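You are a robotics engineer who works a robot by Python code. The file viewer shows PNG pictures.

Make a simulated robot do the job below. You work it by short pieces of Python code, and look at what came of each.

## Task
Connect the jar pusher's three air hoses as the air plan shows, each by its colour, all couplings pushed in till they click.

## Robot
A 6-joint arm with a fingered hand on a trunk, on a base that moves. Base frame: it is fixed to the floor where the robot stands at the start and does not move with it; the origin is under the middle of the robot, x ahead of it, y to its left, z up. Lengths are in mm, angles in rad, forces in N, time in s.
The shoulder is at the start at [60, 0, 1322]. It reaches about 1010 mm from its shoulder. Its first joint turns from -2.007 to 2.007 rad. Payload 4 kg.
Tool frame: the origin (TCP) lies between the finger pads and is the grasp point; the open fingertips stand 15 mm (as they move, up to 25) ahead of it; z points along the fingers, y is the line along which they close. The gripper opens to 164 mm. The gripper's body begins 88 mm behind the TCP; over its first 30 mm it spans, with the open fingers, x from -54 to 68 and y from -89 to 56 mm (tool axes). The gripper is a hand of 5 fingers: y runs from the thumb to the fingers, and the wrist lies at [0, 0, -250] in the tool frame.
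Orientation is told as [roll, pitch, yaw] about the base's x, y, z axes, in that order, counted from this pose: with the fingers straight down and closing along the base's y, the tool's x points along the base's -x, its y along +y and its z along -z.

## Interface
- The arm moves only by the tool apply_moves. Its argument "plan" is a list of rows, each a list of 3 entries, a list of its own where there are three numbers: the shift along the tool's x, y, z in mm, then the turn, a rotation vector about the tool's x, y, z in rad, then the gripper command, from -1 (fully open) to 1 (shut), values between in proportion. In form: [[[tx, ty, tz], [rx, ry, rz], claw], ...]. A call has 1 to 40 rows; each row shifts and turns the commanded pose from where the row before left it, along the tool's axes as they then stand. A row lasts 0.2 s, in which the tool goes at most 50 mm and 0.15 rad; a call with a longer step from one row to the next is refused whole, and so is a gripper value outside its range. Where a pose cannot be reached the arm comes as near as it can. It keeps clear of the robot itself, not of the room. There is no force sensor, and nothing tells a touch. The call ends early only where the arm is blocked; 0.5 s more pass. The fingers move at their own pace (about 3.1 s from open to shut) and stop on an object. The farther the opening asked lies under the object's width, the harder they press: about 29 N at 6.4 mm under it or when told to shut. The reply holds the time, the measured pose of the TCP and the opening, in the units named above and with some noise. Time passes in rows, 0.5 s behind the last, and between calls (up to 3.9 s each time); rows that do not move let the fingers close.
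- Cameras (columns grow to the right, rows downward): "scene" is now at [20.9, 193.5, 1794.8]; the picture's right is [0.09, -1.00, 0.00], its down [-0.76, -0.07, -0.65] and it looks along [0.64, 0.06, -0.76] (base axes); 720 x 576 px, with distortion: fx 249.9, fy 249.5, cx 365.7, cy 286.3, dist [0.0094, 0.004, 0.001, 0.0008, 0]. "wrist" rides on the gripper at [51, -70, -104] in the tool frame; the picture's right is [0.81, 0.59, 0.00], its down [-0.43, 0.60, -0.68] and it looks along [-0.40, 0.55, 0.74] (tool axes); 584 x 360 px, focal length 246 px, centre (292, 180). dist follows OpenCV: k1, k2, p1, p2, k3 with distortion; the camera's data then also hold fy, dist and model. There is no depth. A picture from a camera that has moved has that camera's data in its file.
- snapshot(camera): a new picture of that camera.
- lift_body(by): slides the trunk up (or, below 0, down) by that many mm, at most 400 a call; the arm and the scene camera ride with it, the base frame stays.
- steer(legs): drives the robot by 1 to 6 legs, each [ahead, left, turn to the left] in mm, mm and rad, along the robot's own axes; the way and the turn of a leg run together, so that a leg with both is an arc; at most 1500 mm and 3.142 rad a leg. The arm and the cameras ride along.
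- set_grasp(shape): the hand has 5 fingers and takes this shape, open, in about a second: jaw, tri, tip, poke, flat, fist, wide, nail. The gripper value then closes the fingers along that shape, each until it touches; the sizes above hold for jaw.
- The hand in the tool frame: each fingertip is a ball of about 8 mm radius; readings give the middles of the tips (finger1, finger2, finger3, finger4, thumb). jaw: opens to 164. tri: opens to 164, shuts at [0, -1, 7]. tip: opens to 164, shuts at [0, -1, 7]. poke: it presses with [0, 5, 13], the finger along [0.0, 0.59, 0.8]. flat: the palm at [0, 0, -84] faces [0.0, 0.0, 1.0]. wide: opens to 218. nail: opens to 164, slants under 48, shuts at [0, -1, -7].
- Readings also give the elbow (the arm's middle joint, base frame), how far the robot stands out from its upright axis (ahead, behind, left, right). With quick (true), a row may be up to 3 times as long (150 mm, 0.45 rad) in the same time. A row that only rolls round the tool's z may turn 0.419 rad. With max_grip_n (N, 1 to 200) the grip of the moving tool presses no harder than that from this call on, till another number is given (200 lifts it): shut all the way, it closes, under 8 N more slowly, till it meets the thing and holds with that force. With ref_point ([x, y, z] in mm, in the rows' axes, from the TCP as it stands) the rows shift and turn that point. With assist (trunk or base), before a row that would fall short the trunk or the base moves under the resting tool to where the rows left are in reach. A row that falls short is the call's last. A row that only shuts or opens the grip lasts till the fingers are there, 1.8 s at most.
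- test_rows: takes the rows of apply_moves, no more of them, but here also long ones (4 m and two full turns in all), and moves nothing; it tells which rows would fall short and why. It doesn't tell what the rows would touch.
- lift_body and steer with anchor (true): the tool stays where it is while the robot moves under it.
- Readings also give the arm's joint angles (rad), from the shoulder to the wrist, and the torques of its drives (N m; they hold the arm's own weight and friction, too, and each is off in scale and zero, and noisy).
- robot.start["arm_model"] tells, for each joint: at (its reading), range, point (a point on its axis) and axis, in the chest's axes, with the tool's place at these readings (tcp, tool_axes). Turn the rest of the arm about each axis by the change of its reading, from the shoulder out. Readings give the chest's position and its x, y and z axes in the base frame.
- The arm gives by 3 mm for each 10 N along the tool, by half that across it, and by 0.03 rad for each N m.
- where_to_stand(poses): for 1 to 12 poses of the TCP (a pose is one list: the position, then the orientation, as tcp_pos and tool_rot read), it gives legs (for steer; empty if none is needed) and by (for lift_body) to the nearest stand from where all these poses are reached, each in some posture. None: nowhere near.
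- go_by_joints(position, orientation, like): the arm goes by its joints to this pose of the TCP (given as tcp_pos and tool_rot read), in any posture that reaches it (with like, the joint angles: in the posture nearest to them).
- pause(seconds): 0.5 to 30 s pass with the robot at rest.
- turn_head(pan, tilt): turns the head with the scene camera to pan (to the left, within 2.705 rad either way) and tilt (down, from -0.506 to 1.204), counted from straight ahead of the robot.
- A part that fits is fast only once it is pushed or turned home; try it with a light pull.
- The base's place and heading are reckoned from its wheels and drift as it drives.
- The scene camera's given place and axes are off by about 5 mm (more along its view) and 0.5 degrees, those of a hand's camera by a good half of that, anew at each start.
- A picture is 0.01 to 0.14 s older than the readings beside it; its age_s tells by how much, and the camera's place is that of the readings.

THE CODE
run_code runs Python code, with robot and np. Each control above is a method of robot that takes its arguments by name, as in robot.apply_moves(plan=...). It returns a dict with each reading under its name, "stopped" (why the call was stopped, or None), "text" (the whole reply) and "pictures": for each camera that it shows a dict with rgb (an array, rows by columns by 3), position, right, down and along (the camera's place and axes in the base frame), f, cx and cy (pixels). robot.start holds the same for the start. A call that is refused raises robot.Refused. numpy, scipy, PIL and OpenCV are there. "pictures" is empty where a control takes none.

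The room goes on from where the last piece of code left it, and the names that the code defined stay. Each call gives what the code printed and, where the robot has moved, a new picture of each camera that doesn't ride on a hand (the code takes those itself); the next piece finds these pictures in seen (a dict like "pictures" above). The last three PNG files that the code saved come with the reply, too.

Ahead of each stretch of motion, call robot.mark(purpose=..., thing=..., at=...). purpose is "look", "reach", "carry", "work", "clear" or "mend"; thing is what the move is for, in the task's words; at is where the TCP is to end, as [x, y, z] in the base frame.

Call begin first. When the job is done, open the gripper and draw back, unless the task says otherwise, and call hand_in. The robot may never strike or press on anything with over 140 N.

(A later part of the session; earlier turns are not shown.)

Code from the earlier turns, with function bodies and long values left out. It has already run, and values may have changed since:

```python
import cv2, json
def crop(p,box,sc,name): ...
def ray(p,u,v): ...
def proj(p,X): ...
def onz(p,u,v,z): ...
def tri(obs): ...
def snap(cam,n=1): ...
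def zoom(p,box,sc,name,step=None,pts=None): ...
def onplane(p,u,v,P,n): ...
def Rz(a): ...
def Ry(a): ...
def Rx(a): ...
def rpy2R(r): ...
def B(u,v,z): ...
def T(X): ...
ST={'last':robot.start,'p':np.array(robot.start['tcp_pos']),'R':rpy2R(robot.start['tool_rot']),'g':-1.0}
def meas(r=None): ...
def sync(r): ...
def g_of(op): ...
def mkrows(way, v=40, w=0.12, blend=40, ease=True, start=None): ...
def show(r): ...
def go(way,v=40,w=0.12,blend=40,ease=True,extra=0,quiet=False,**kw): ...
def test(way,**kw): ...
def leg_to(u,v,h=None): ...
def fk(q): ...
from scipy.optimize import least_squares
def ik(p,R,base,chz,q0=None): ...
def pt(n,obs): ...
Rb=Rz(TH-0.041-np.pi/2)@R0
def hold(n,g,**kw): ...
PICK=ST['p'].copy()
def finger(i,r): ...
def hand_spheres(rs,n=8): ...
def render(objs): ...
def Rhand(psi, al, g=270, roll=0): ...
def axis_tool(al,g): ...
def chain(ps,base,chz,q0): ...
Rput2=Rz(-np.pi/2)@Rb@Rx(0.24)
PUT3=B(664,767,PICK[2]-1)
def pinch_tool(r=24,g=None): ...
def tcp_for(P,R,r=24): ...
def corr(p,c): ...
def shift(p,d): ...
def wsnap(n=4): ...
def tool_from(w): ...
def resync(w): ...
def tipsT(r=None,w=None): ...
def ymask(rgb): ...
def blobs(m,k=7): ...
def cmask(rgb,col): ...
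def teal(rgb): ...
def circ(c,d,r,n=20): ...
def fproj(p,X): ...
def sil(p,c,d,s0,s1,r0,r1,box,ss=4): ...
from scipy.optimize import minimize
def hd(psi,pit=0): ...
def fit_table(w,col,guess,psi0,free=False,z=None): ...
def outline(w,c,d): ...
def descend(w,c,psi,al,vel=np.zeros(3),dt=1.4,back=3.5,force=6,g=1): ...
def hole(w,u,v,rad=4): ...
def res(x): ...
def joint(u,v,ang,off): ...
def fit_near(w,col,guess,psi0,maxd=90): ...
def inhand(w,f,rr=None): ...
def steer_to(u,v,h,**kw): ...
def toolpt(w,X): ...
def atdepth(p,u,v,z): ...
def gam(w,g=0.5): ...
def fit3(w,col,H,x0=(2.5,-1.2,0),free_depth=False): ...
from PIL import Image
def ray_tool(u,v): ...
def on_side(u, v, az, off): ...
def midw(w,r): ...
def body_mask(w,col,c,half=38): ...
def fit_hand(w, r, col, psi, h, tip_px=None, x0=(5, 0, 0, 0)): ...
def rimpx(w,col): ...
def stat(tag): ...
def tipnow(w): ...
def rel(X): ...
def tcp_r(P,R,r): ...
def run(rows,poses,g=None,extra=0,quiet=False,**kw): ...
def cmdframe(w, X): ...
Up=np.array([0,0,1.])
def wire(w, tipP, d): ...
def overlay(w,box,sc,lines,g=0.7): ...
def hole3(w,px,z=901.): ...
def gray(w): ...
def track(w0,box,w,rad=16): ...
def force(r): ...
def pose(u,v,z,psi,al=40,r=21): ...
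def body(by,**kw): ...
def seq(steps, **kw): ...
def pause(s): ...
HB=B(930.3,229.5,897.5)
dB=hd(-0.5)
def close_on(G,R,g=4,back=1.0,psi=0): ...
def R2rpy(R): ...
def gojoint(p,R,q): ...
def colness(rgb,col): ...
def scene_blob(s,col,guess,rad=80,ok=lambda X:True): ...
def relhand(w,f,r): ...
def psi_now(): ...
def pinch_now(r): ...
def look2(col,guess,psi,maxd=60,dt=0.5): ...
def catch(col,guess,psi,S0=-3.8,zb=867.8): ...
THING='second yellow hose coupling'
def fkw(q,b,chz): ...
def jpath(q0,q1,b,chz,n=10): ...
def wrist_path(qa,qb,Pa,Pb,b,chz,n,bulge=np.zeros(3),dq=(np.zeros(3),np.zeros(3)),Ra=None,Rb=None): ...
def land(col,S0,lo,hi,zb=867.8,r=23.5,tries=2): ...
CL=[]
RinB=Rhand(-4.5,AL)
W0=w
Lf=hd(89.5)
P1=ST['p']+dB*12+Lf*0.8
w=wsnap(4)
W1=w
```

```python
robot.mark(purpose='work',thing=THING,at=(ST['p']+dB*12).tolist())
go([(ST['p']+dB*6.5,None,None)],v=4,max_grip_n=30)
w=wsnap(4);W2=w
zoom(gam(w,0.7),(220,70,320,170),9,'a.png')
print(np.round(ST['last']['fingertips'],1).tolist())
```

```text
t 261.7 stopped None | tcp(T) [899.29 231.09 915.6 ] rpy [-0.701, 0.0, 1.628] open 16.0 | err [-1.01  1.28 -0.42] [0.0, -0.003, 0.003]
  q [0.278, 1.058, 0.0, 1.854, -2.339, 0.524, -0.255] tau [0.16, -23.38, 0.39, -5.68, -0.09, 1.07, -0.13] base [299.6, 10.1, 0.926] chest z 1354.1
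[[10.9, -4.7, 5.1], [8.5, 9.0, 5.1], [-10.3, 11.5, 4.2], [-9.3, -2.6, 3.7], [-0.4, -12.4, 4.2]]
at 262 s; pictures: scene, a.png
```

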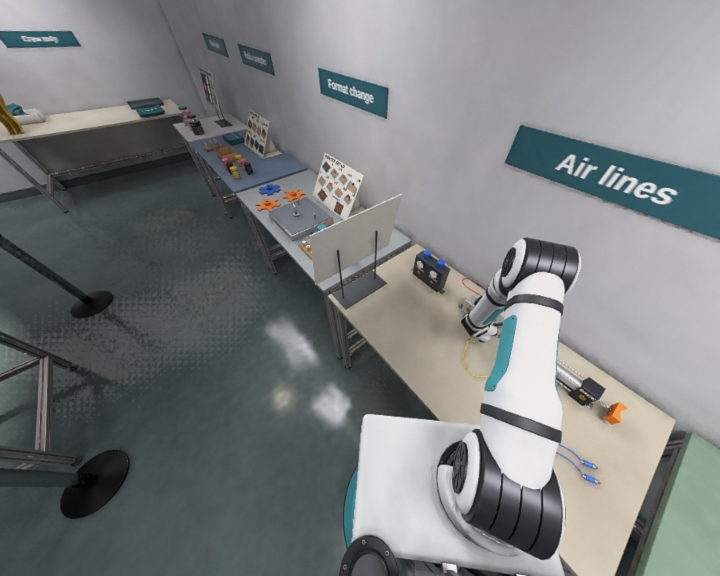

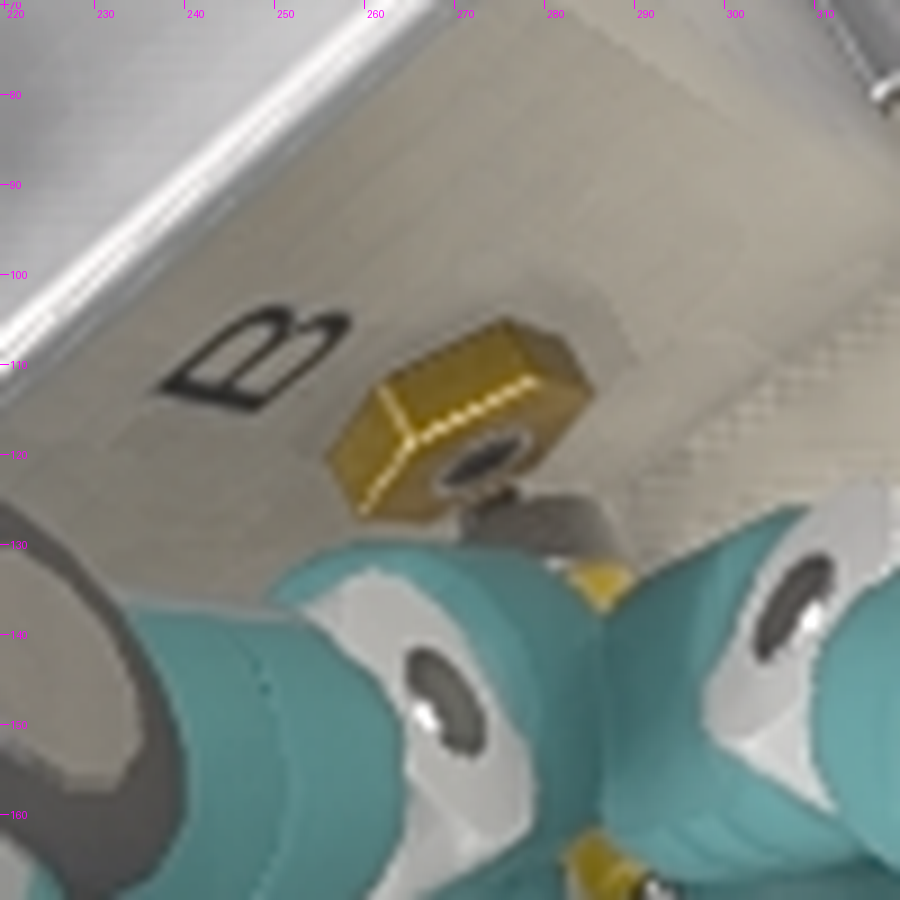

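```python
W2=wsnap(12)
ims=[]
for w in (W0,W1,W2):
    ims.append(np.array(Image.fromarray(gam(w,0.75)).crop((245,90,315,190)).resize((70*7,100*7),Image.BICUBIC)))
Image.fromarray(np.hstack(ims)).save('a.png')
# hole triangulation with commanded increments
hs=[hole(W0,257,98.5),hole(W1,267,113.3),hole(W2,273,120.7)]
print(hs)
cp=[ST['p']-dB*18.5-Lf*0.8,ST['p']-dB*6.5,ST['p']]
def camcmd(w,p,R):
    pm,Rm=tool_from(w);M=R@Rm.T;o=dict(w)
    o['position']=p+M@(w['position']-pm)
    for k in ['right','down','along']: o[k]=M@w[k]
    return o
cs=[camcmd(w,p,ST['R']) for w,p in zip((W0,W1,W2),cp)]
s=least_squares(lambda X:np.concatenate([fproj(c,X)[0]-h for c,h in zip(cs,hs)]),HB);print(T(s.x),s.fun.round(2),'HB',T(HB))
for z in (895,897,899,901,903): print(z,[T(onz(c,*h,z)).round(1).tolist() for c,h in zip(cs,hs)])
print('pinch',T(ST['p']+ST['R']@np.array([-0.9,10.25,4.65])))
for z in (880,884,888,892,896,900): print(z,T(onz(cs[1],270,122,z)+dB*6.5).round(1))
```

```text
[array([257.46,  98.57]), array([267.13, 113.36]), array([273.9 , 122.31])]
[932.39 228.61 897.57] [ 0.12 -0.32  0.76  0.23 -0.87  0.09] HB [930.3 229.5 897.5]
895 [[933.5, 229.7, 895.0], [933.8, 229.9, 895.0], [933.0, 229.0, 895.0]]
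897 [[932.6, 229.0, 897.0], [933.0, 229.2, 897.0], [932.3, 228.3, 897.0]]
899 [[931.6, 228.3, 899.0], [932.2, 228.4, 899.0], [931.6, 227.6, 899.0]]
901 [[930.6, 227.5, 901.0], [931.4, 227.7, 901.0], [930.9, 226.9, 901.0]]
903 [[929.6, 226.8, 903.0], [930.6, 227.0, 903.0], [930.2, 226.2, 903.0]]
pinch [895.52 231.09 905.87]
880 [940.2 236.7 880. ]
884 [938.7 235.2 884. ]
888 [937.3 233.7 888. ]
892 [935.8 232.2 892. ]
896 [934.4 230.8 896. ]
900 [932.9 229.3 900. ]
at 266 s; pictures: a.png
```

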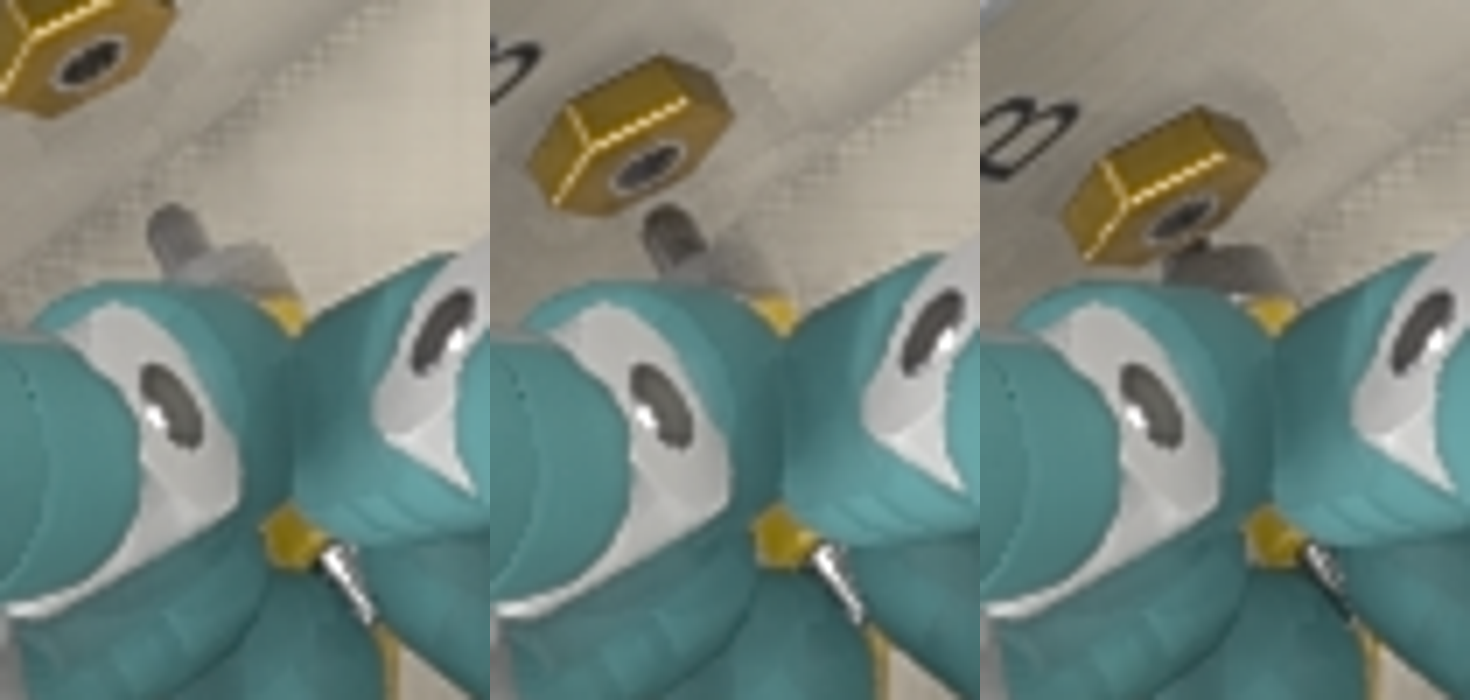

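```python
def enh(w,lo=60,hi=215): return np.clip((w['rgb'].astype(float)-lo)/(hi-lo)*255,0,255).astype(np.uint8)
zoom(enh(W0),(258,112,298,144),28,'a.png',step=2)
zoom(enh(W2,40,190),(258,112,298,144),28,'b.png',step=2)
```

```text
at 266 s; pictures: a.png, b.png
```

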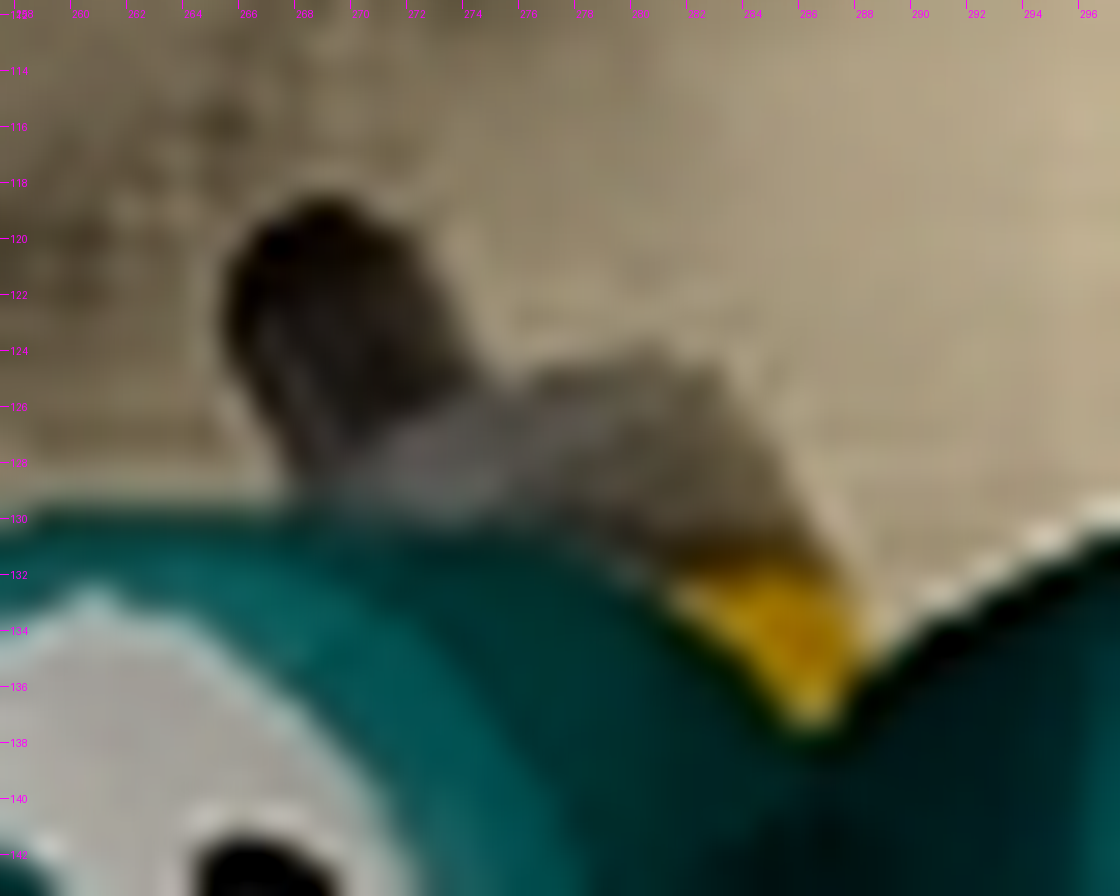

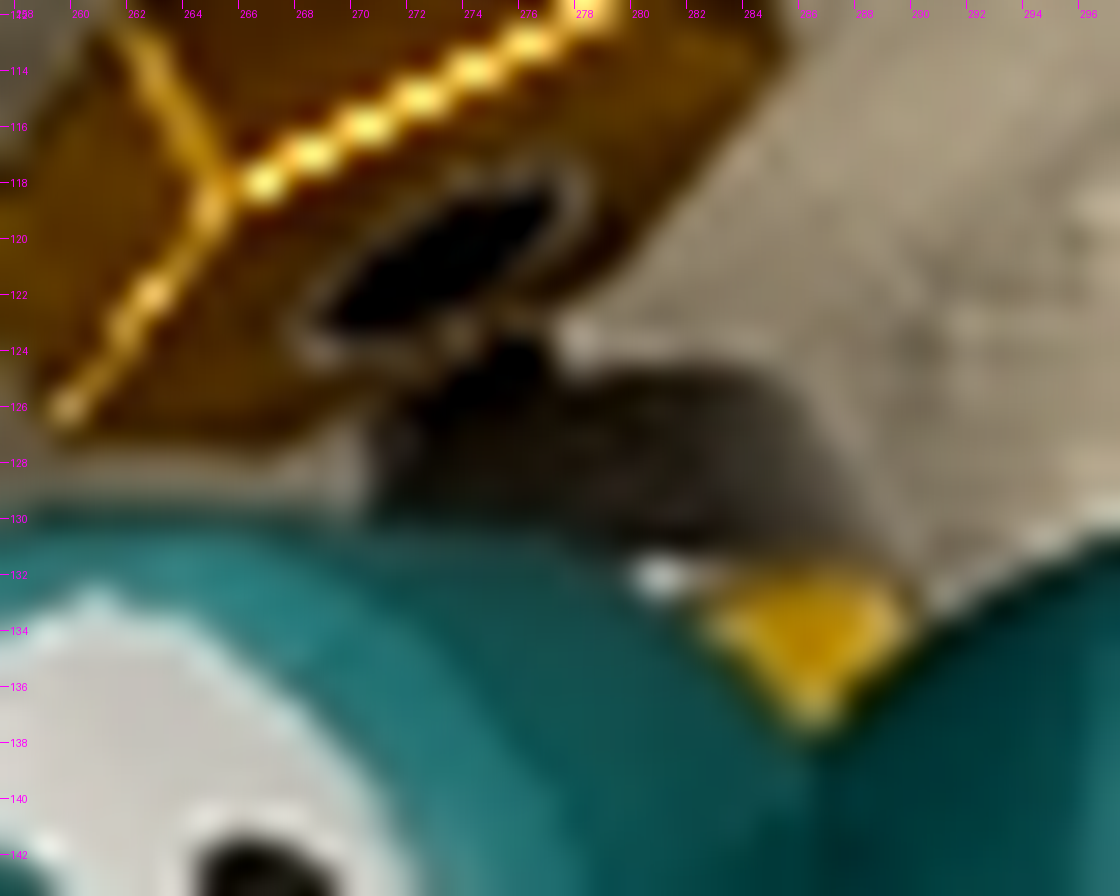

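```python
def dist_poly(pts,poly):
    out=[]
    for p in pts:
        a=poly[:-1];b=poly[1:];ab=b-a;t=np.clip(((p-a)*ab).sum(1)/((ab**2).sum(1)+1e-9),0,1);q=a+ab*t[:,None];d=np.linalg.norm(q-p,axis=1);i=d.argmin()
        out.append(d[i]*np.sign(ab[i,0]*(p-a[i])[1]-ab[i,1]*(p-a[i])[0]))
    return np.array(out)
def hull2(P):
    h=cv2.convexHull(P.astype(np.float32))[:,0].astype(float);return np.vstack([h,h[:1]])
def outl(c,tip,d):
    st=np.vstack([circ(tip-d*(2.5-2.5*np.sin(a)),d,2.5*np.cos(a)+1e-3,32) for a in np.linspace(0,np.pi/2,8)]+[circ(tip-d*14,d,2.5,32)])
    co=np.vstack([circ(tip-d*s,d,7.2,64) for s in (10.2,15.15)])
    bo=np.vstack([circ(tip-d*s,d,6.6,64) for s in (15.15,36.45)])
    return hull2(fproj(c,st)),hull2(fproj(c,co)),hull2(fproj(c,bo))
Ps=np.array([(265.6,123),(267.8,128.5),(272.5,120.5),(274.8,124.8),(268.3,118.7),(266,120.5)])
Pc=np.array([(270,127.6),(273,126),(276,124.9),(281,124.1),(283,124.7),(285,127.5),(286.8,130.8)])
Pb=np.array([(282,132),(286,131.6)])
c0=cs[0];pin=cp[0]+ST['R']@np.array([-0.9,10.25,4.65])
for pit in (5,0,-5,-10,-15,-20,-25,-30):
    def f(x,ret=False):
        d=hd(x[3],pit);tip=onz(c0,269,121,890)+x[:3];a,b,c=outl(c0,tip,d)
        r=np.r_[dist_poly(Ps,a),dist_poly(Pc,b),dist_poly(Pb,c)*0.7]
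        # the axis passes between the two balls, within a few mm
        v=pin-tip;perp=v-d*(v@d);lat=perp@hd(x[3]+90);up=perp@hd(x[3],pit+90)
        if ret: return T(tip).round(1),round(x[3],1),round(-(v@d),1),round(lat,1),round(up,1)
        return np.r_[r,lat*0.3,up*0.05]
    s=least_squares(f,[0,0,0,0.],diff_step=None,x_scale=1,jac='3-point') if False else minimize(lambda x:(f(x)**2).sum(),np.array([0,0,0,3.]),method='Powell')
    print(pit,round(s.fun,2),f(s.x,True))
```

```text
5 15.97 (array([923. , 232.9, 890.6]), np.float64(-1.1), np.float64(44.4), np.float64(-3.4), np.float64(19.2))
0 9.34 (array([924.4, 236.2, 882.6]), np.float64(3.6), np.float64(47.6), np.float64(-2.7), np.float64(23.3))
-5 4.2 (array([922.4, 234.5, 886.4]), np.float64(3.0), np.float64(47.1), np.float64(-1.6), np.float64(15.4))
-10 1.07 (array([920.4, 232.9, 890.3]), np.float64(3.0), np.float64(45.5), np.float64(-0.1), np.float64(7.7))
-15 0.97 (array([918.1, 230.8, 895.3]), np.float64(2.6), np.float64(42.4), np.float64(1.5), np.float64(-0.4))
-20 4.43 (array([915.9, 229. , 899.7]), np.float64(2.2), np.float64(38.6), np.float64(2.9), np.float64(-7.5))
-25 11.92 (array([913.7, 227.1, 904.4]), np.float64(1.4), np.float64(33.8), np.float64(4.2), np.float64(-14.1))
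-30 23.91 (array([911.4, 225.2, 909.2]), np.float64(0.6), np.float64(28.0), np.float64(5.6), np.float64(-20.1))
at 266 s; pictures: none, as the robot has not moved
```

```python
c2=cs[2]
def onu(c,x,y,u):
    o,d=ray(c,x,y);n=B(1,0,0);return o+d*(u-o@n)/(d@n)
for n,px in dict(hole=(273.3,120.8),tl=(265,118.7),tr=(279.5,111.6),l=(259.5,126.5),r=(285.5,113.5),bl=(268,127.3),br=(278.5,121.8)).items(): print(n,T(onu(c2,*px,932.3)).round(1))
HB=B(932.3,228.7,897.5)
tip=onz(c2,272,122.6,886.8)+hd(2.5,-15)*2.5;print('tip',T(tip))
tipT=ST['R'].T@(tip-ST['p']);print(tipT)
Rn=Rhand(-7.5,55)
pn=HB-dB*5-Rn@tipT
b=ST['last']['robot x, y, heading'];chz=ST['last']['chest position'][2]
print(T(pn))
for o in chain([(ST['p'],ST['R']),(ST['p']-dB*9,ST['R']),(pn,Rn),(pn+dB*35,Rn)],b,chz,ST['last']['joint angles']): print(o)
```

```text
hole [932.3 227.1 899.8]
tl [932.3 226.8 910.9]
tr [932.3 219.  905.4]
l [932.3 234.  906.7]
r [932.3 219.1 896.6]
bl [932.3 233.6 896.4]
br [932.3 227.1 892.4]
tip [938.93 233.27 886.15]
[ -6.48 -10.09  47.46]
[882.17 228.15 916.46]
([0.26, 1.06, 0.0, 1.86, -2.32, 0.53, -0.26], 'minlim', 0.54, 'jump', 0.03, 'err', 0, 'elbow', [621.0, 178.0, 1493.0], 'wrist', [731.0, 243.0, 1108.0])
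([0.17, 1.16, 0.0, 1.88, -2.34, 0.89, -0.09], 'minlim', 0.51, 'jump', 0.03, 'err', 0, 'elbow', [616.0, 209.0, 1458.0], 'wrist', [679.0, 255.0, 1060.0])
([0.22, 1.18, 0.0, 1.79, -2.35, 0.84, -0.14], 'minlim', 0.52, 'jump', 0.01, 'err', 0, 'elbow', [626.0, 197.0, 1452.0], 'wrist', [714.0, 255.0, 1060.0])
at 266 s; pictures: none, as the robot has not moved
```

```python
PIN=np.array([-0.9,10.25,4.65])
def tip_tool(w,px,rad):
    # centre of the stem's round end, tool frame, on a sphere round the pinch
    o,d=ray(w,*px);p,R=tool_from(w);o=R.T@(o-p);d=R.T@d;d/=np.linalg.norm(d)
    bq=(o-PIN)@d;cq=(o-PIN)@(o-PIN)-rad**2;t=-bq+np.sqrt(max(bq*bq-cq,0));return o+d*t
for px in [(269.3,122.3),(272,122.6),(275,123.3),(278,124.3)]:
    tt=tip_tool(W2,px,43.7);v=T(ST['R']@(tt-PIN));print(px,tt.round(1),T(ST['p']+ST['R']@tt).round(1),'ang',np.degrees(np.arctan2(v[2],np.hypot(v[0],v[1]))).round(1),'yaw',np.degrees(np.arctan2(v[1],v[0])).round(1))
tt=tip_tool(W2,(272,122.6),43.7)
tt=PIN+Rx(np.radians(-7))@(tt-PIN) if (ST['R']@(Rx(np.radians(-7))@(tt-PIN)))[2]<(ST['R']@(tt-PIN))[2] else PIN+Rx(np.radians(7))@(tt-PIN)
Rn=Rhand(-7,62);pn=HB-dB*8.5+Up*0.5-Rn@tt
print(T(pn),T(Rn@(tt-PIN)))
pb=ST['p']-dB*10
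robot.mark(purpose='mend',thing=THING,at=pn.tolist())
go([(pb,None,None),(pn-dB*3,Rn,None),(pn,Rn,None)],v=10,w=0.1,blend=3,max_grip_n=30)
W3=wsnap(3)
zoom(gam(W3,0.7),(235,80,315,160),11,'a.png',step=5)
print(np.round(ST['last']['fingertips'],1).tolist())
```

```text
(269.3, 122.3) [ -6.3 -11.1  42.4] [936.4 233.3 890.7] ang -20.4 yaw 3.1
(272, 122.6) [-5.4 -9.5 43.4] [935.8 232.4 888.9] ang -22.9 yaw 1.9
(275, 123.3) [-4.5 -7.5 44.4] [934.9 231.6 886.8] ang -25.8 yaw 0.7
(278, 124.3) [-3.7 -5.4 45.4] [933.8 230.9 884.7] ang -29.0 yaw -0.4
[881.12 228.61 915.27] [43.27 -0.81 -6.04]
t 267.6 stopped None | tcp(T) [880.19 228.6  915.4 ] rpy [-1.081, 0.002, 1.584] open 16.0 | err [-0.93 -0.01  0.13] [-0.002, 0.001, 0.002]
  q [0.154, 1.227, 0.0, 1.88, -2.37, 1.058, -0.028] tau [-0.12, -21.99, 0.3, -3.23, 0.1, 1.2, -0.14] base [299.6, 10.0, 0.926] chest z 1353.0
[[10.9, -4.7, 5.1], [8.5, 9.0, 5.1], [-10.3, 11.5, 4.2], [-9.3, -2.6, 3.7], [-0.4, -12.4, 4.2]]
at 268 s; pictures: scene, a.png
```

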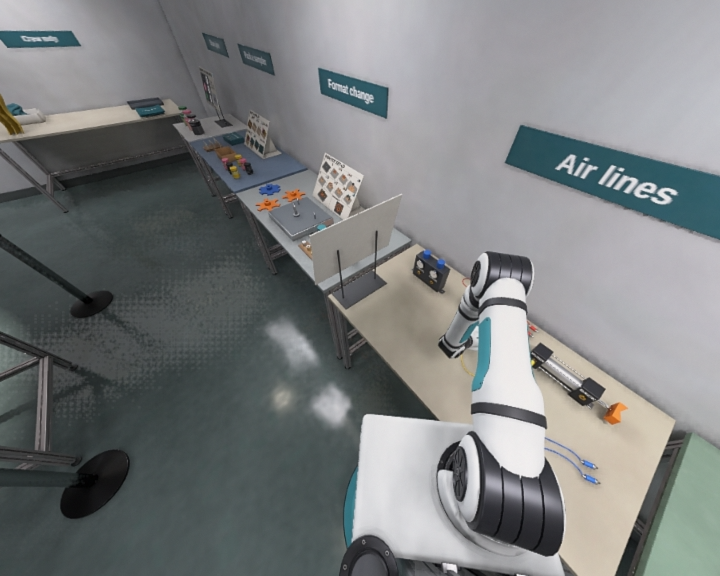

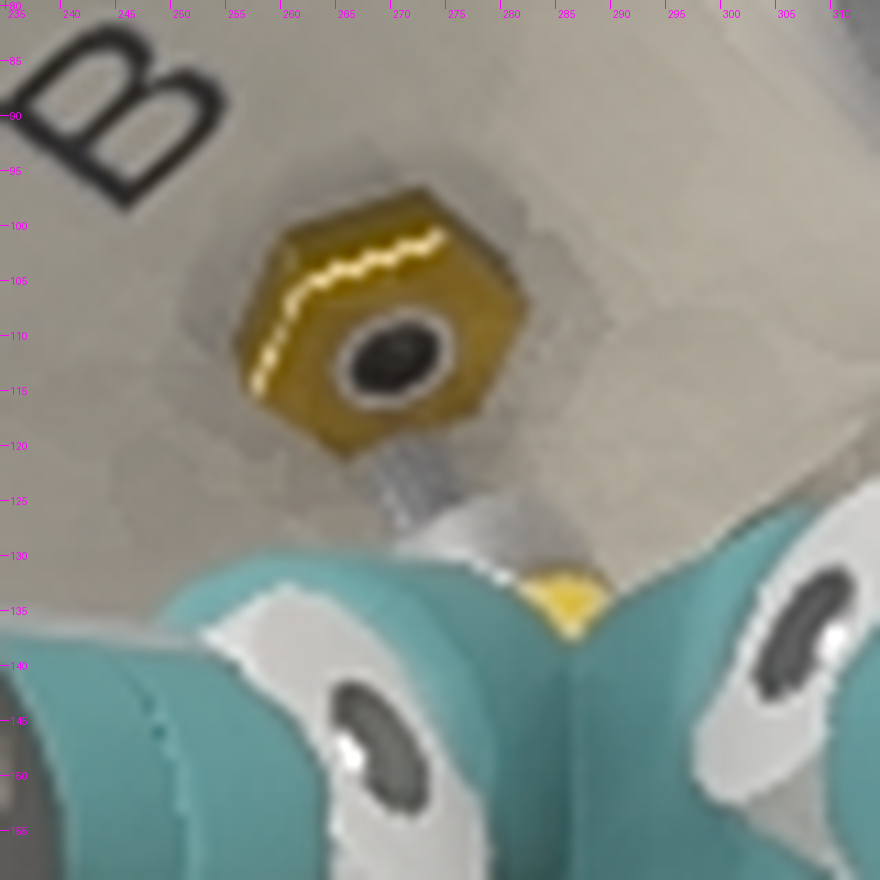

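```python
c3=camcmd(W3,ST['p'],ST['R']);h3=hole(W3,270.3,112);print(h3)
hs2=[hs[0],hs[1],np.array([273.3,120.8]),h3];cs2=cs+[c3]
s=least_squares(lambda X:np.concatenate([fproj(c,X)[0]-h for c,h in zip(cs2,hs2)]),HB);print(T(s.x),s.fun.round(2));H3=s.x
for u in (930,931,932,933,934): print(u,T(onu(c3,*h3,u)).round(1))
for rad in (40,42,43.7,45,47):
    tt=tip_tool(W3,(271.7,122.3),rad);print(rad,T(ST['p']+ST['R']@tt).round(1))
X=H3
print('px/mm',[ (fproj(c3,X+d)[0]-fproj(c3,X)[0]).round(2) for d in (dB,Lf,Up)])
W3b=wsnap(8)
zoom(enh(W3b),(255,100,295,140),24,'a.png',step=2)
```

```text
[270.42 112.34]
[929.62 225.81 905.28] [-0.7  -1.68  0.53 -0.25 -0.2   1.64  0.41  0.43]
930 [930.  225.9 905.4]
931 [931.  226.3 904.4]
932 [932.  226.6 903.4]
933 [933.  227.  902.3]
934 [934.  227.4 901.3]
40 [920.2 227.  908.1]
42 [922.5 227.9 905.7]
43.7 [924.2 228.7 903.7]
45 [925.5 229.2 902.3]
47 [927.4 230.  900.2]
px/mm [array([-0.49, -1.07]), array([-1.14,  0.93]), array([-0.89, -0.68])]
at 271 s; pictures: a.png
```

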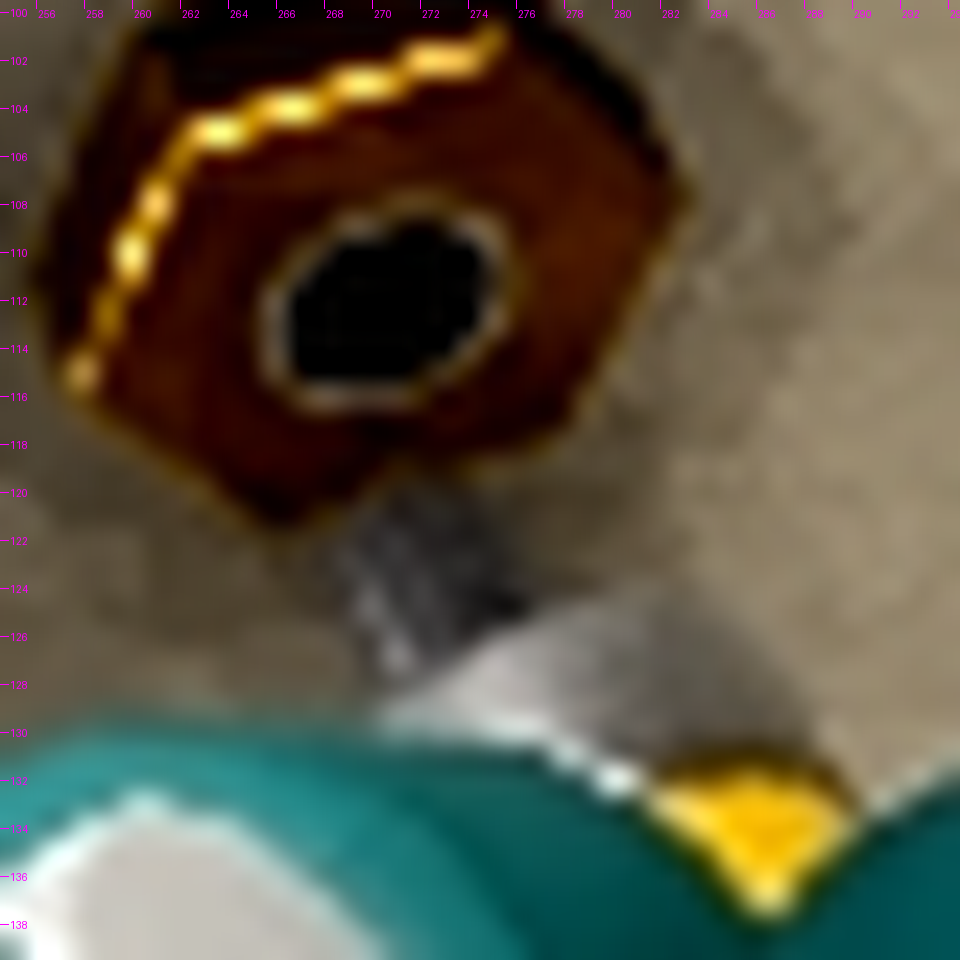

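```python
J6f=1.2
robot.mark(purpose='work',thing=THING,at=(ST['p']+dB*12).tolist())
go([(ST['p']+dB*2.5-Lf*2.2,None,None),(ST['p']+dB*6.5-Lf*2.2,None,None)],v=3.5,blend=1,ease=False,max_grip_n=30)
W4=wsnap(3)
zoom(gam(W4,0.75),(255,100,295,140),24,'a.png',step=2)
print(np.round(ST['last']['fingertips'],1).tolist())
```

```text
t 271.8 stopped None | tcp(T) [886.51 229.07 916.5 ] rpy [-1.081, 0.002, 1.584] open 16.0 | err [-1.09  2.71  1.23] [-0.002, 0.001, 0.002]
  q [0.168, 1.227, 0.0, 1.869, -2.379, 1.051, -0.037] tau [-0.03, -22.43, 0.54, -3.18, -0.08, 1.18, -0.07] base [299.7, 10.1, 0.926] chest z 1353.0
[[10.9, -4.7, 5.1], [8.5, 9.0, 5.1], [-10.3, 11.5, 4.2], [-9.3, -2.6, 3.7], [-0.4, -12.4, 4.2]]
at 272 s; pictures: scene, a.png
```

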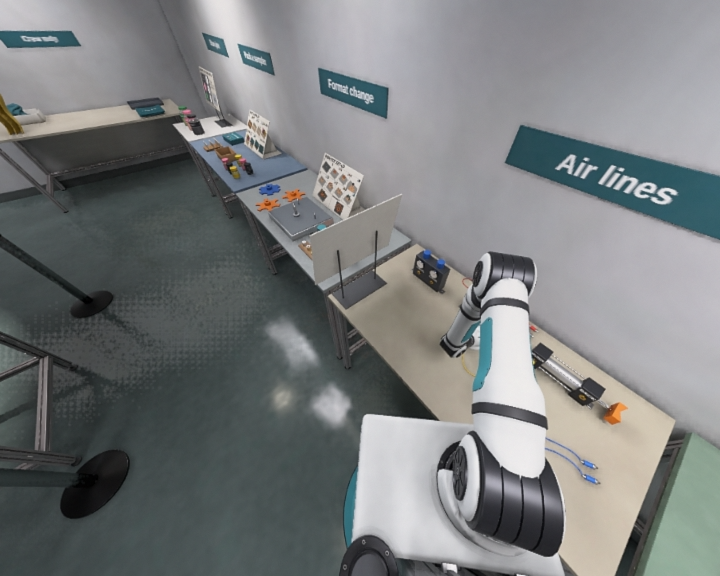

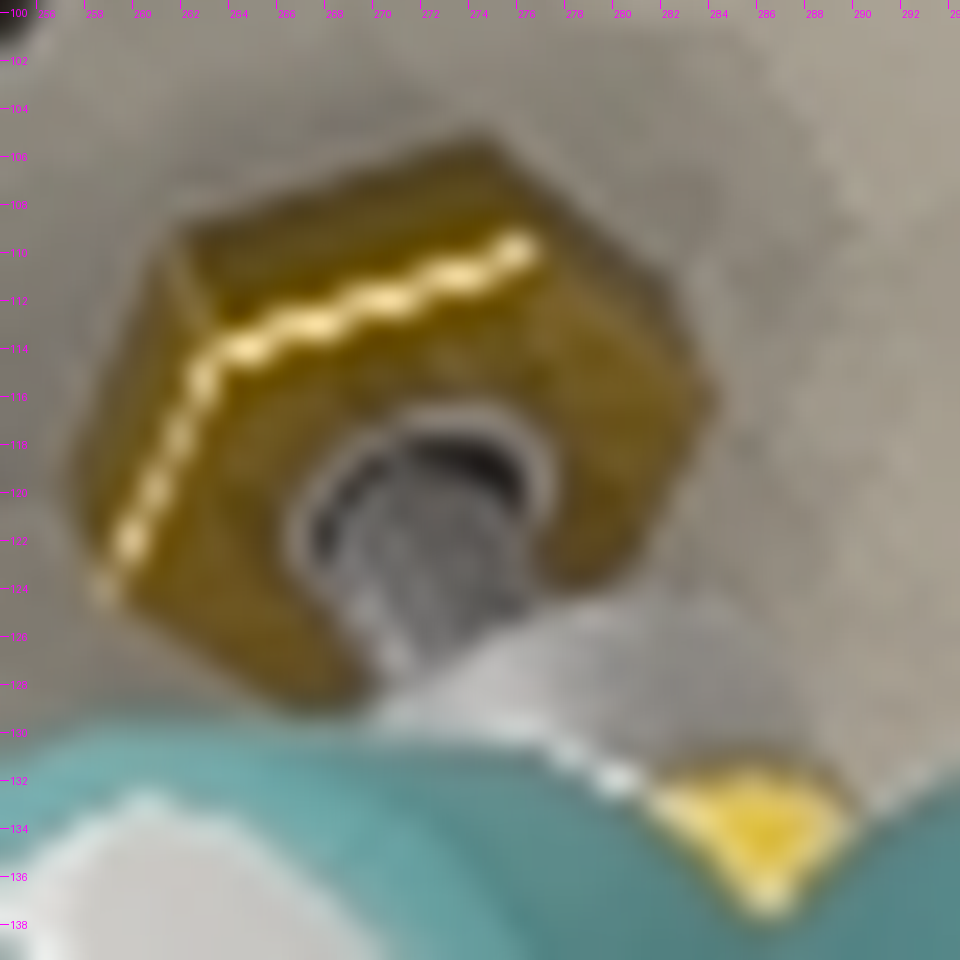

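```python
go([(ST['p']+dB*3.2,None,None)],v=3.5,ease=False,max_grip_n=30)
W5=wsnap(3)
zoom(gam(W5,0.75),(255,100,295,140),24,'a.png',step=2)
print(np.round(ST['last']['fingertips'],1).tolist())
```

```text
t 274.7 stopped None | tcp(T) [888.96 227.83 915.8 ] rpy [-1.079, 0.002, 1.585] open 16.0 | err [-1.84  1.51  0.53] [-0.002, 0.003, 0.003]
  q [0.171, 1.229, 0.0, 1.862, -2.382, 1.045, -0.04] tau [0.19, -23.95, 0.44, -4.63, -0.02, 1.69, -0.13] base [299.6, 10.0, 0.926] chest z 1353.0
[[10.9, -4.7, 5.1], [8.5, 9.0, 5.1], [-10.3, 11.5, 4.2], [-9.3, -2.6, 3.7], [-0.4, -12.4, 4.2]]
at 275 s; pictures: scene, a.png
```

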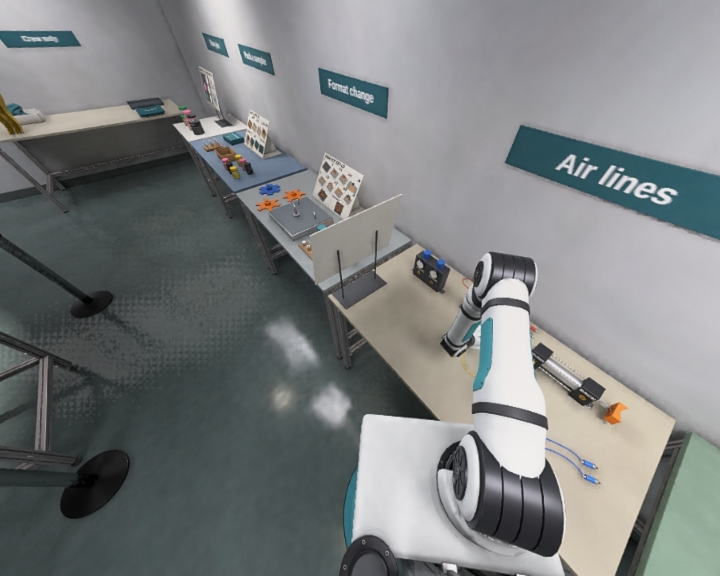

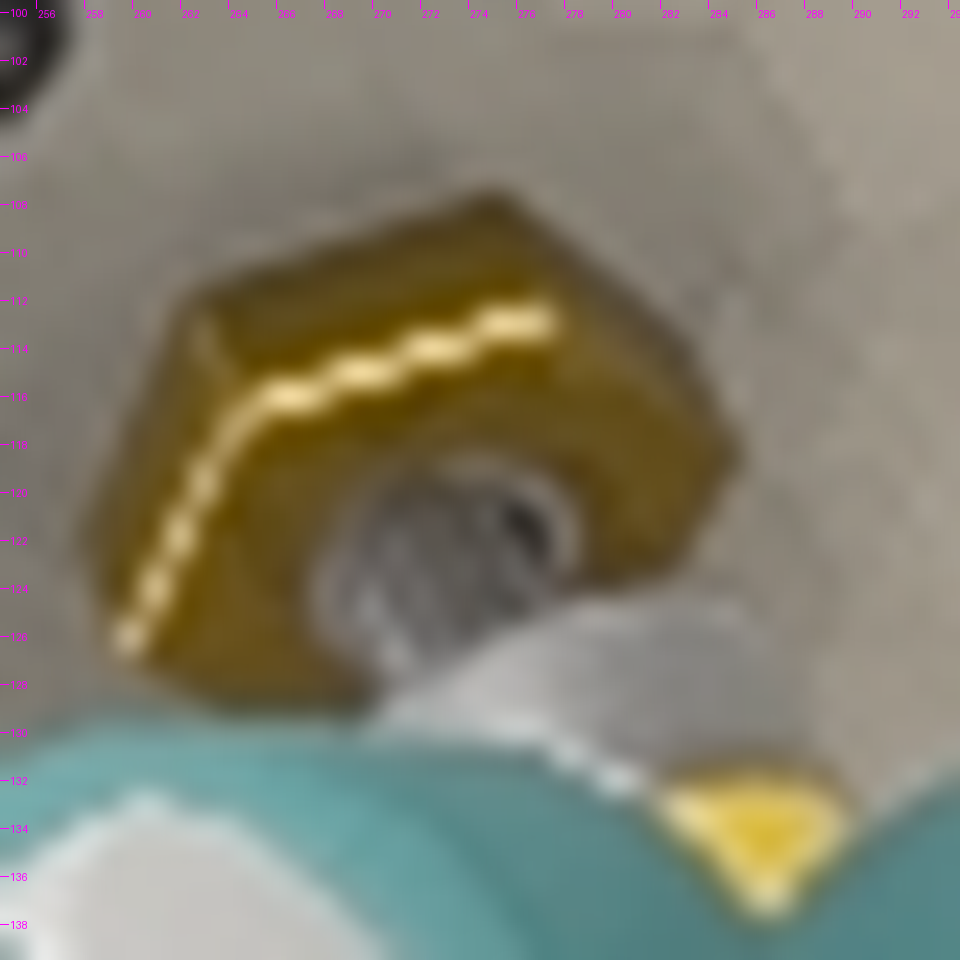

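```python
go([(ST['p']-Up*1.6,None,None),(ST['p']-Up*1.6+dB*3,None,None)],v=2.5,blend=0.3,ease=False,max_grip_n=30)
W6=wsnap(3)
zoom(gam(W6,0.75),(255,100,295,140),24,'a.png',step=2)
print(np.round(ST['last']['fingertips'],1).tolist())
```

```text
t 277.7 stopped None | tcp(T) [891.8  227.15 912.7 ] rpy [-1.078, 0.004, 1.586] open 16.0 | err [-2.    0.85 -0.97] [-0.004, 0.004, 0.004]
  q [0.176, 1.234, 0.0, 1.852, -2.384, 1.038, -0.044] tau [1.17, -25.7, 0.4, -5.94, -0.23, 2.12, -0.1] base [299.6, 10.1, 0.926] chest z 1353.5
[[10.9, -4.7, 5.1], [8.5, 9.0, 5.1], [-10.3, 11.5, 4.2], [-9.3, -2.6, 3.7], [0.3, -11.5, 3.9]]
at 278 s; pictures: scene, a.png
```

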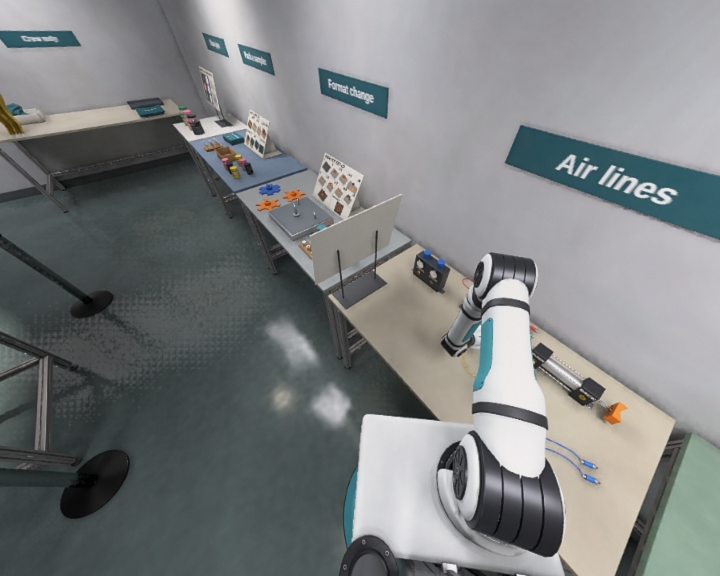

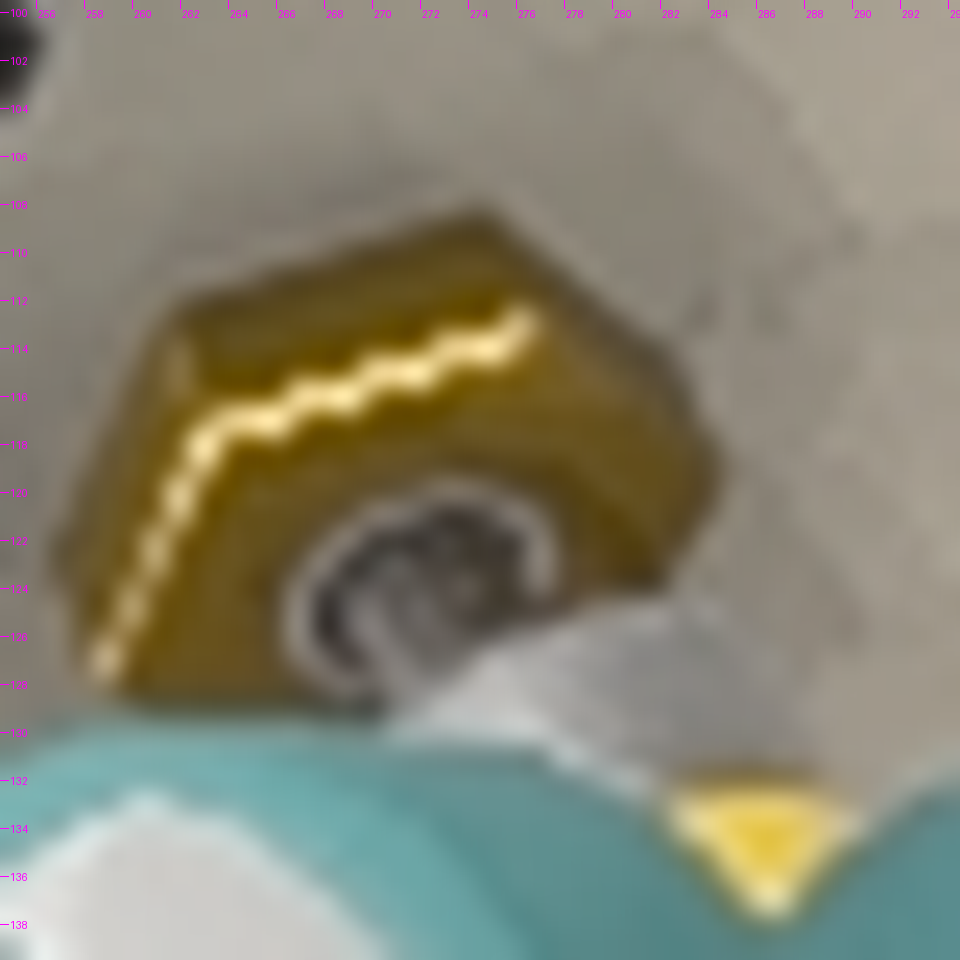

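```python
def strip(ws,box,sc,name,g=0.75):
    Image.fromarray(np.hstack([np.array(Image.fromarray(gam(w,g)).crop(box).resize(((box[2]-box[0])*sc,(box[3]-box[1])*sc),Image.BICUBIC)) for w in ws])).save(name)
WS=[W6]
for i in range(2):
    r=go([(ST['p']+dB*4+Up*0.7,None,None)],v=4,ease=False,max_grip_n=30,quiet=True)
    WS.append(wsnap(1));print(r['time_s'],'F',round((r['joint torques'][5]-1.19)/0.125,1),r['joint torques'],r['opening'],np.round(r['fingertips'],1).tolist())
strip(WS,(250,100,310,190),8,'a.png')
```

```text
280.7 F 13.8 [2.2, -27.92, 0.39, -8.19, -0.31, 2.91, -0.13] 16.3 [[10.9, -3.4, 3.9], [8.5, 9.0, 5.1], [-10.1, 12.0, 6.9], [-9.3, -2.6, 3.7], [0.3, -11.5, 3.9]]
281.5 F 22.3 [3.95, -30.76, 0.41, -10.8, -0.42, 3.98, -0.04] 16.4 [[10.9, -3.4, 3.9], [10.3, 11.7, 5.3], [-8.7, 14.3, 5.6], [-10.0, -2.2, 4.8], [0.3, -11.5, 3.9]]
at 282 s; pictures: scene, a.png
```

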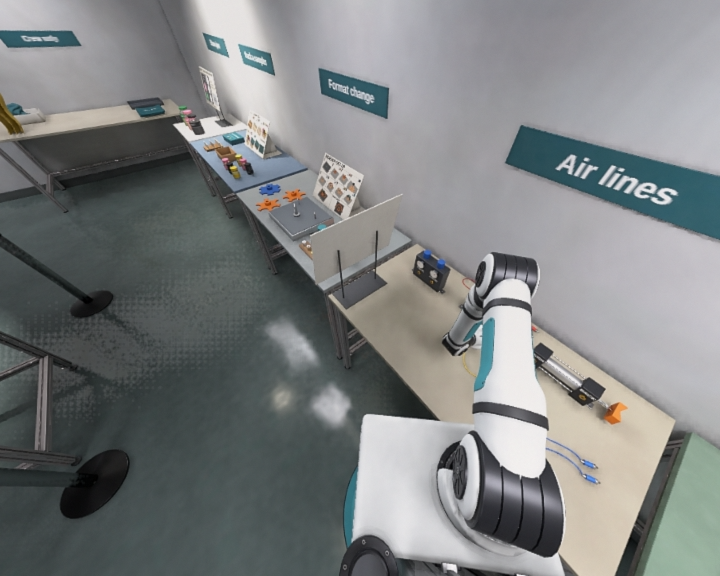

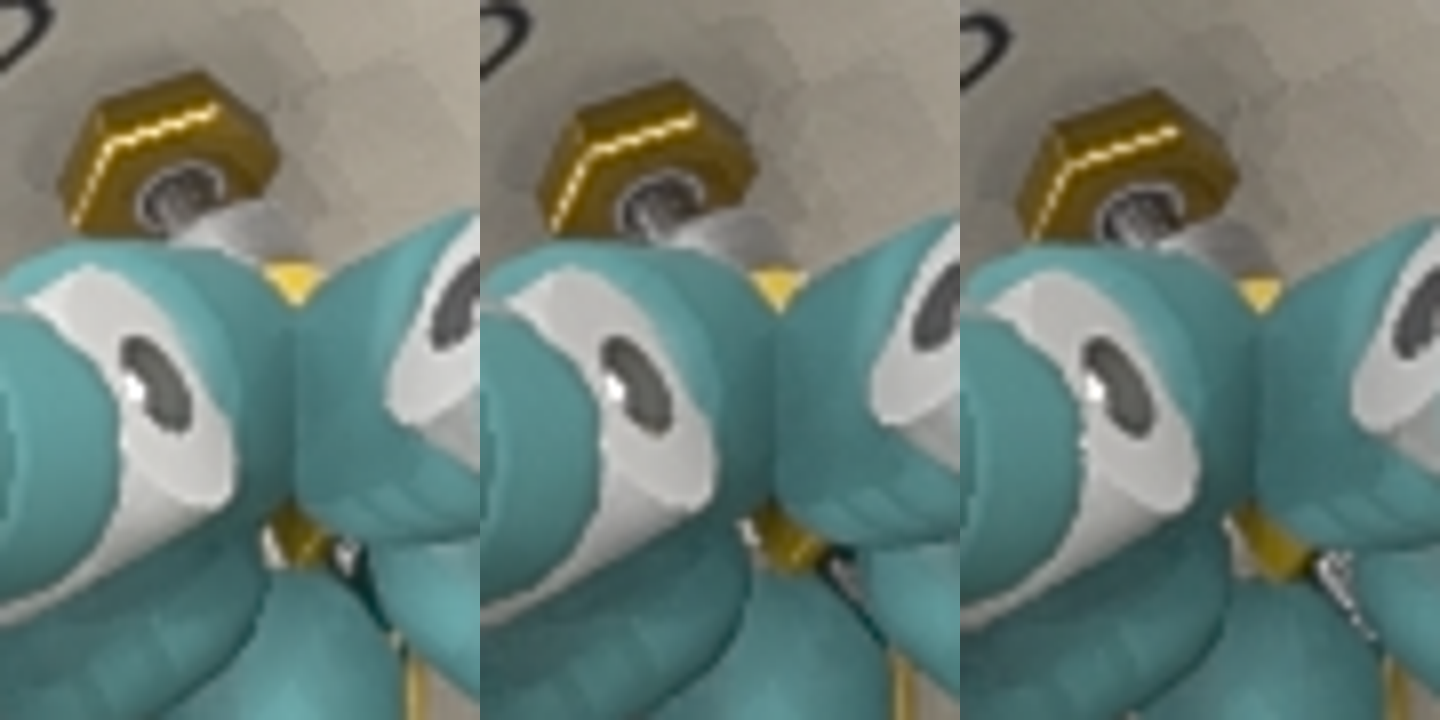

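```python
W7=wsnap(4)
zoom(gam(W7,0.75),(255,105,295,145),24,'a.png',step=2)
strip([W5]+WS,(258,108,294,140),10,'b.png')
r=robot.snapshot(camera='wrist');print(r['time_s'],r['joint torques'],np.round(r['fingertips'],1).tolist())
```

```text
Traceback (most recent call last):
  File "code155", line 5, in <module>
    r=robot.snapshot(camera='wrist');print(r['time_s'],r['joint torques'],np.round(r['fingertips'],1).tolist())
                                           ~^^^^^^^^^^
KeyError: 'time_s'
at 285 s; pictures: a.png, b.png
```

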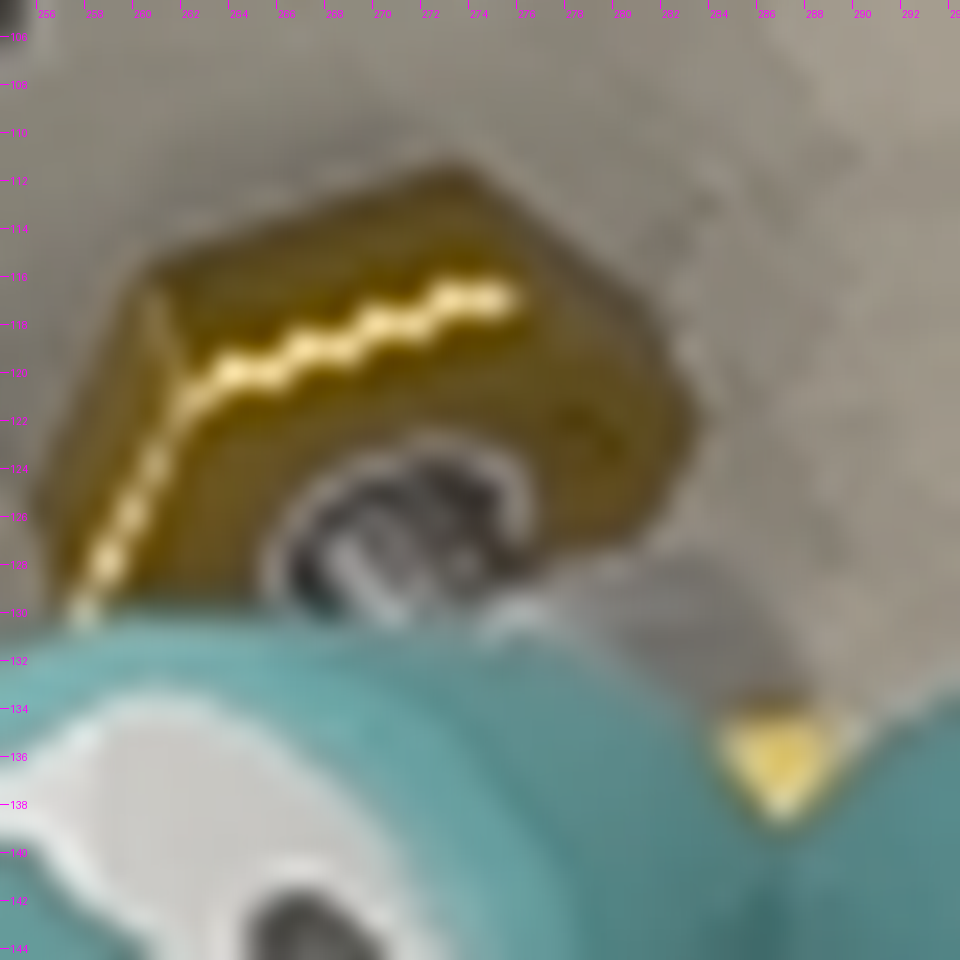

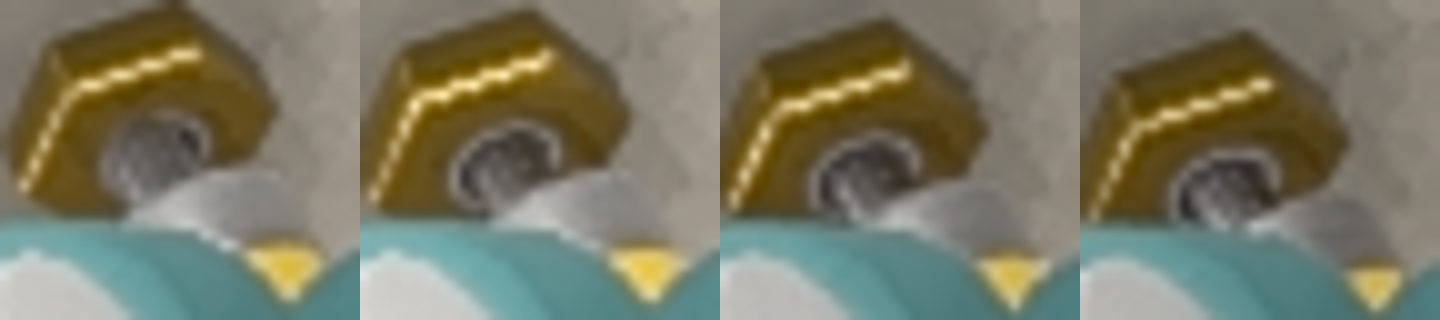

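```python
p0=ST['p'].copy()
r=go([(p0-dB*3+Up*3+Lf*0.5,None,None),(p0-dB*3+Up*7+Lf*1.2,None,None)],v=3.5,blend=1,ease=False,max_grip_n=30,quiet=True)
W8=wsnap(2);print(r['time_s'],'F',round((r['joint torques'][5]-1.19)/0.125,1),r['joint torques'],r['opening'],np.round(r['fingertips'],1).tolist())
zoom(gam(W8,0.75),(255,105,305,155),20,'a.png',step=2)
```

```text
287.5 F 14.9 [1.94, -27.78, 0.44, -8.54, -0.42, 3.05, -0.11] 16.3 [[10.9, -3.4, 3.9], [9.6, 11.0, 4.6], [-10.3, 13.2, 5.8], [-10.0, -2.2, 4.8], [0.3, -11.5, 3.9]]
at 288 s; pictures: scene, a.png
```

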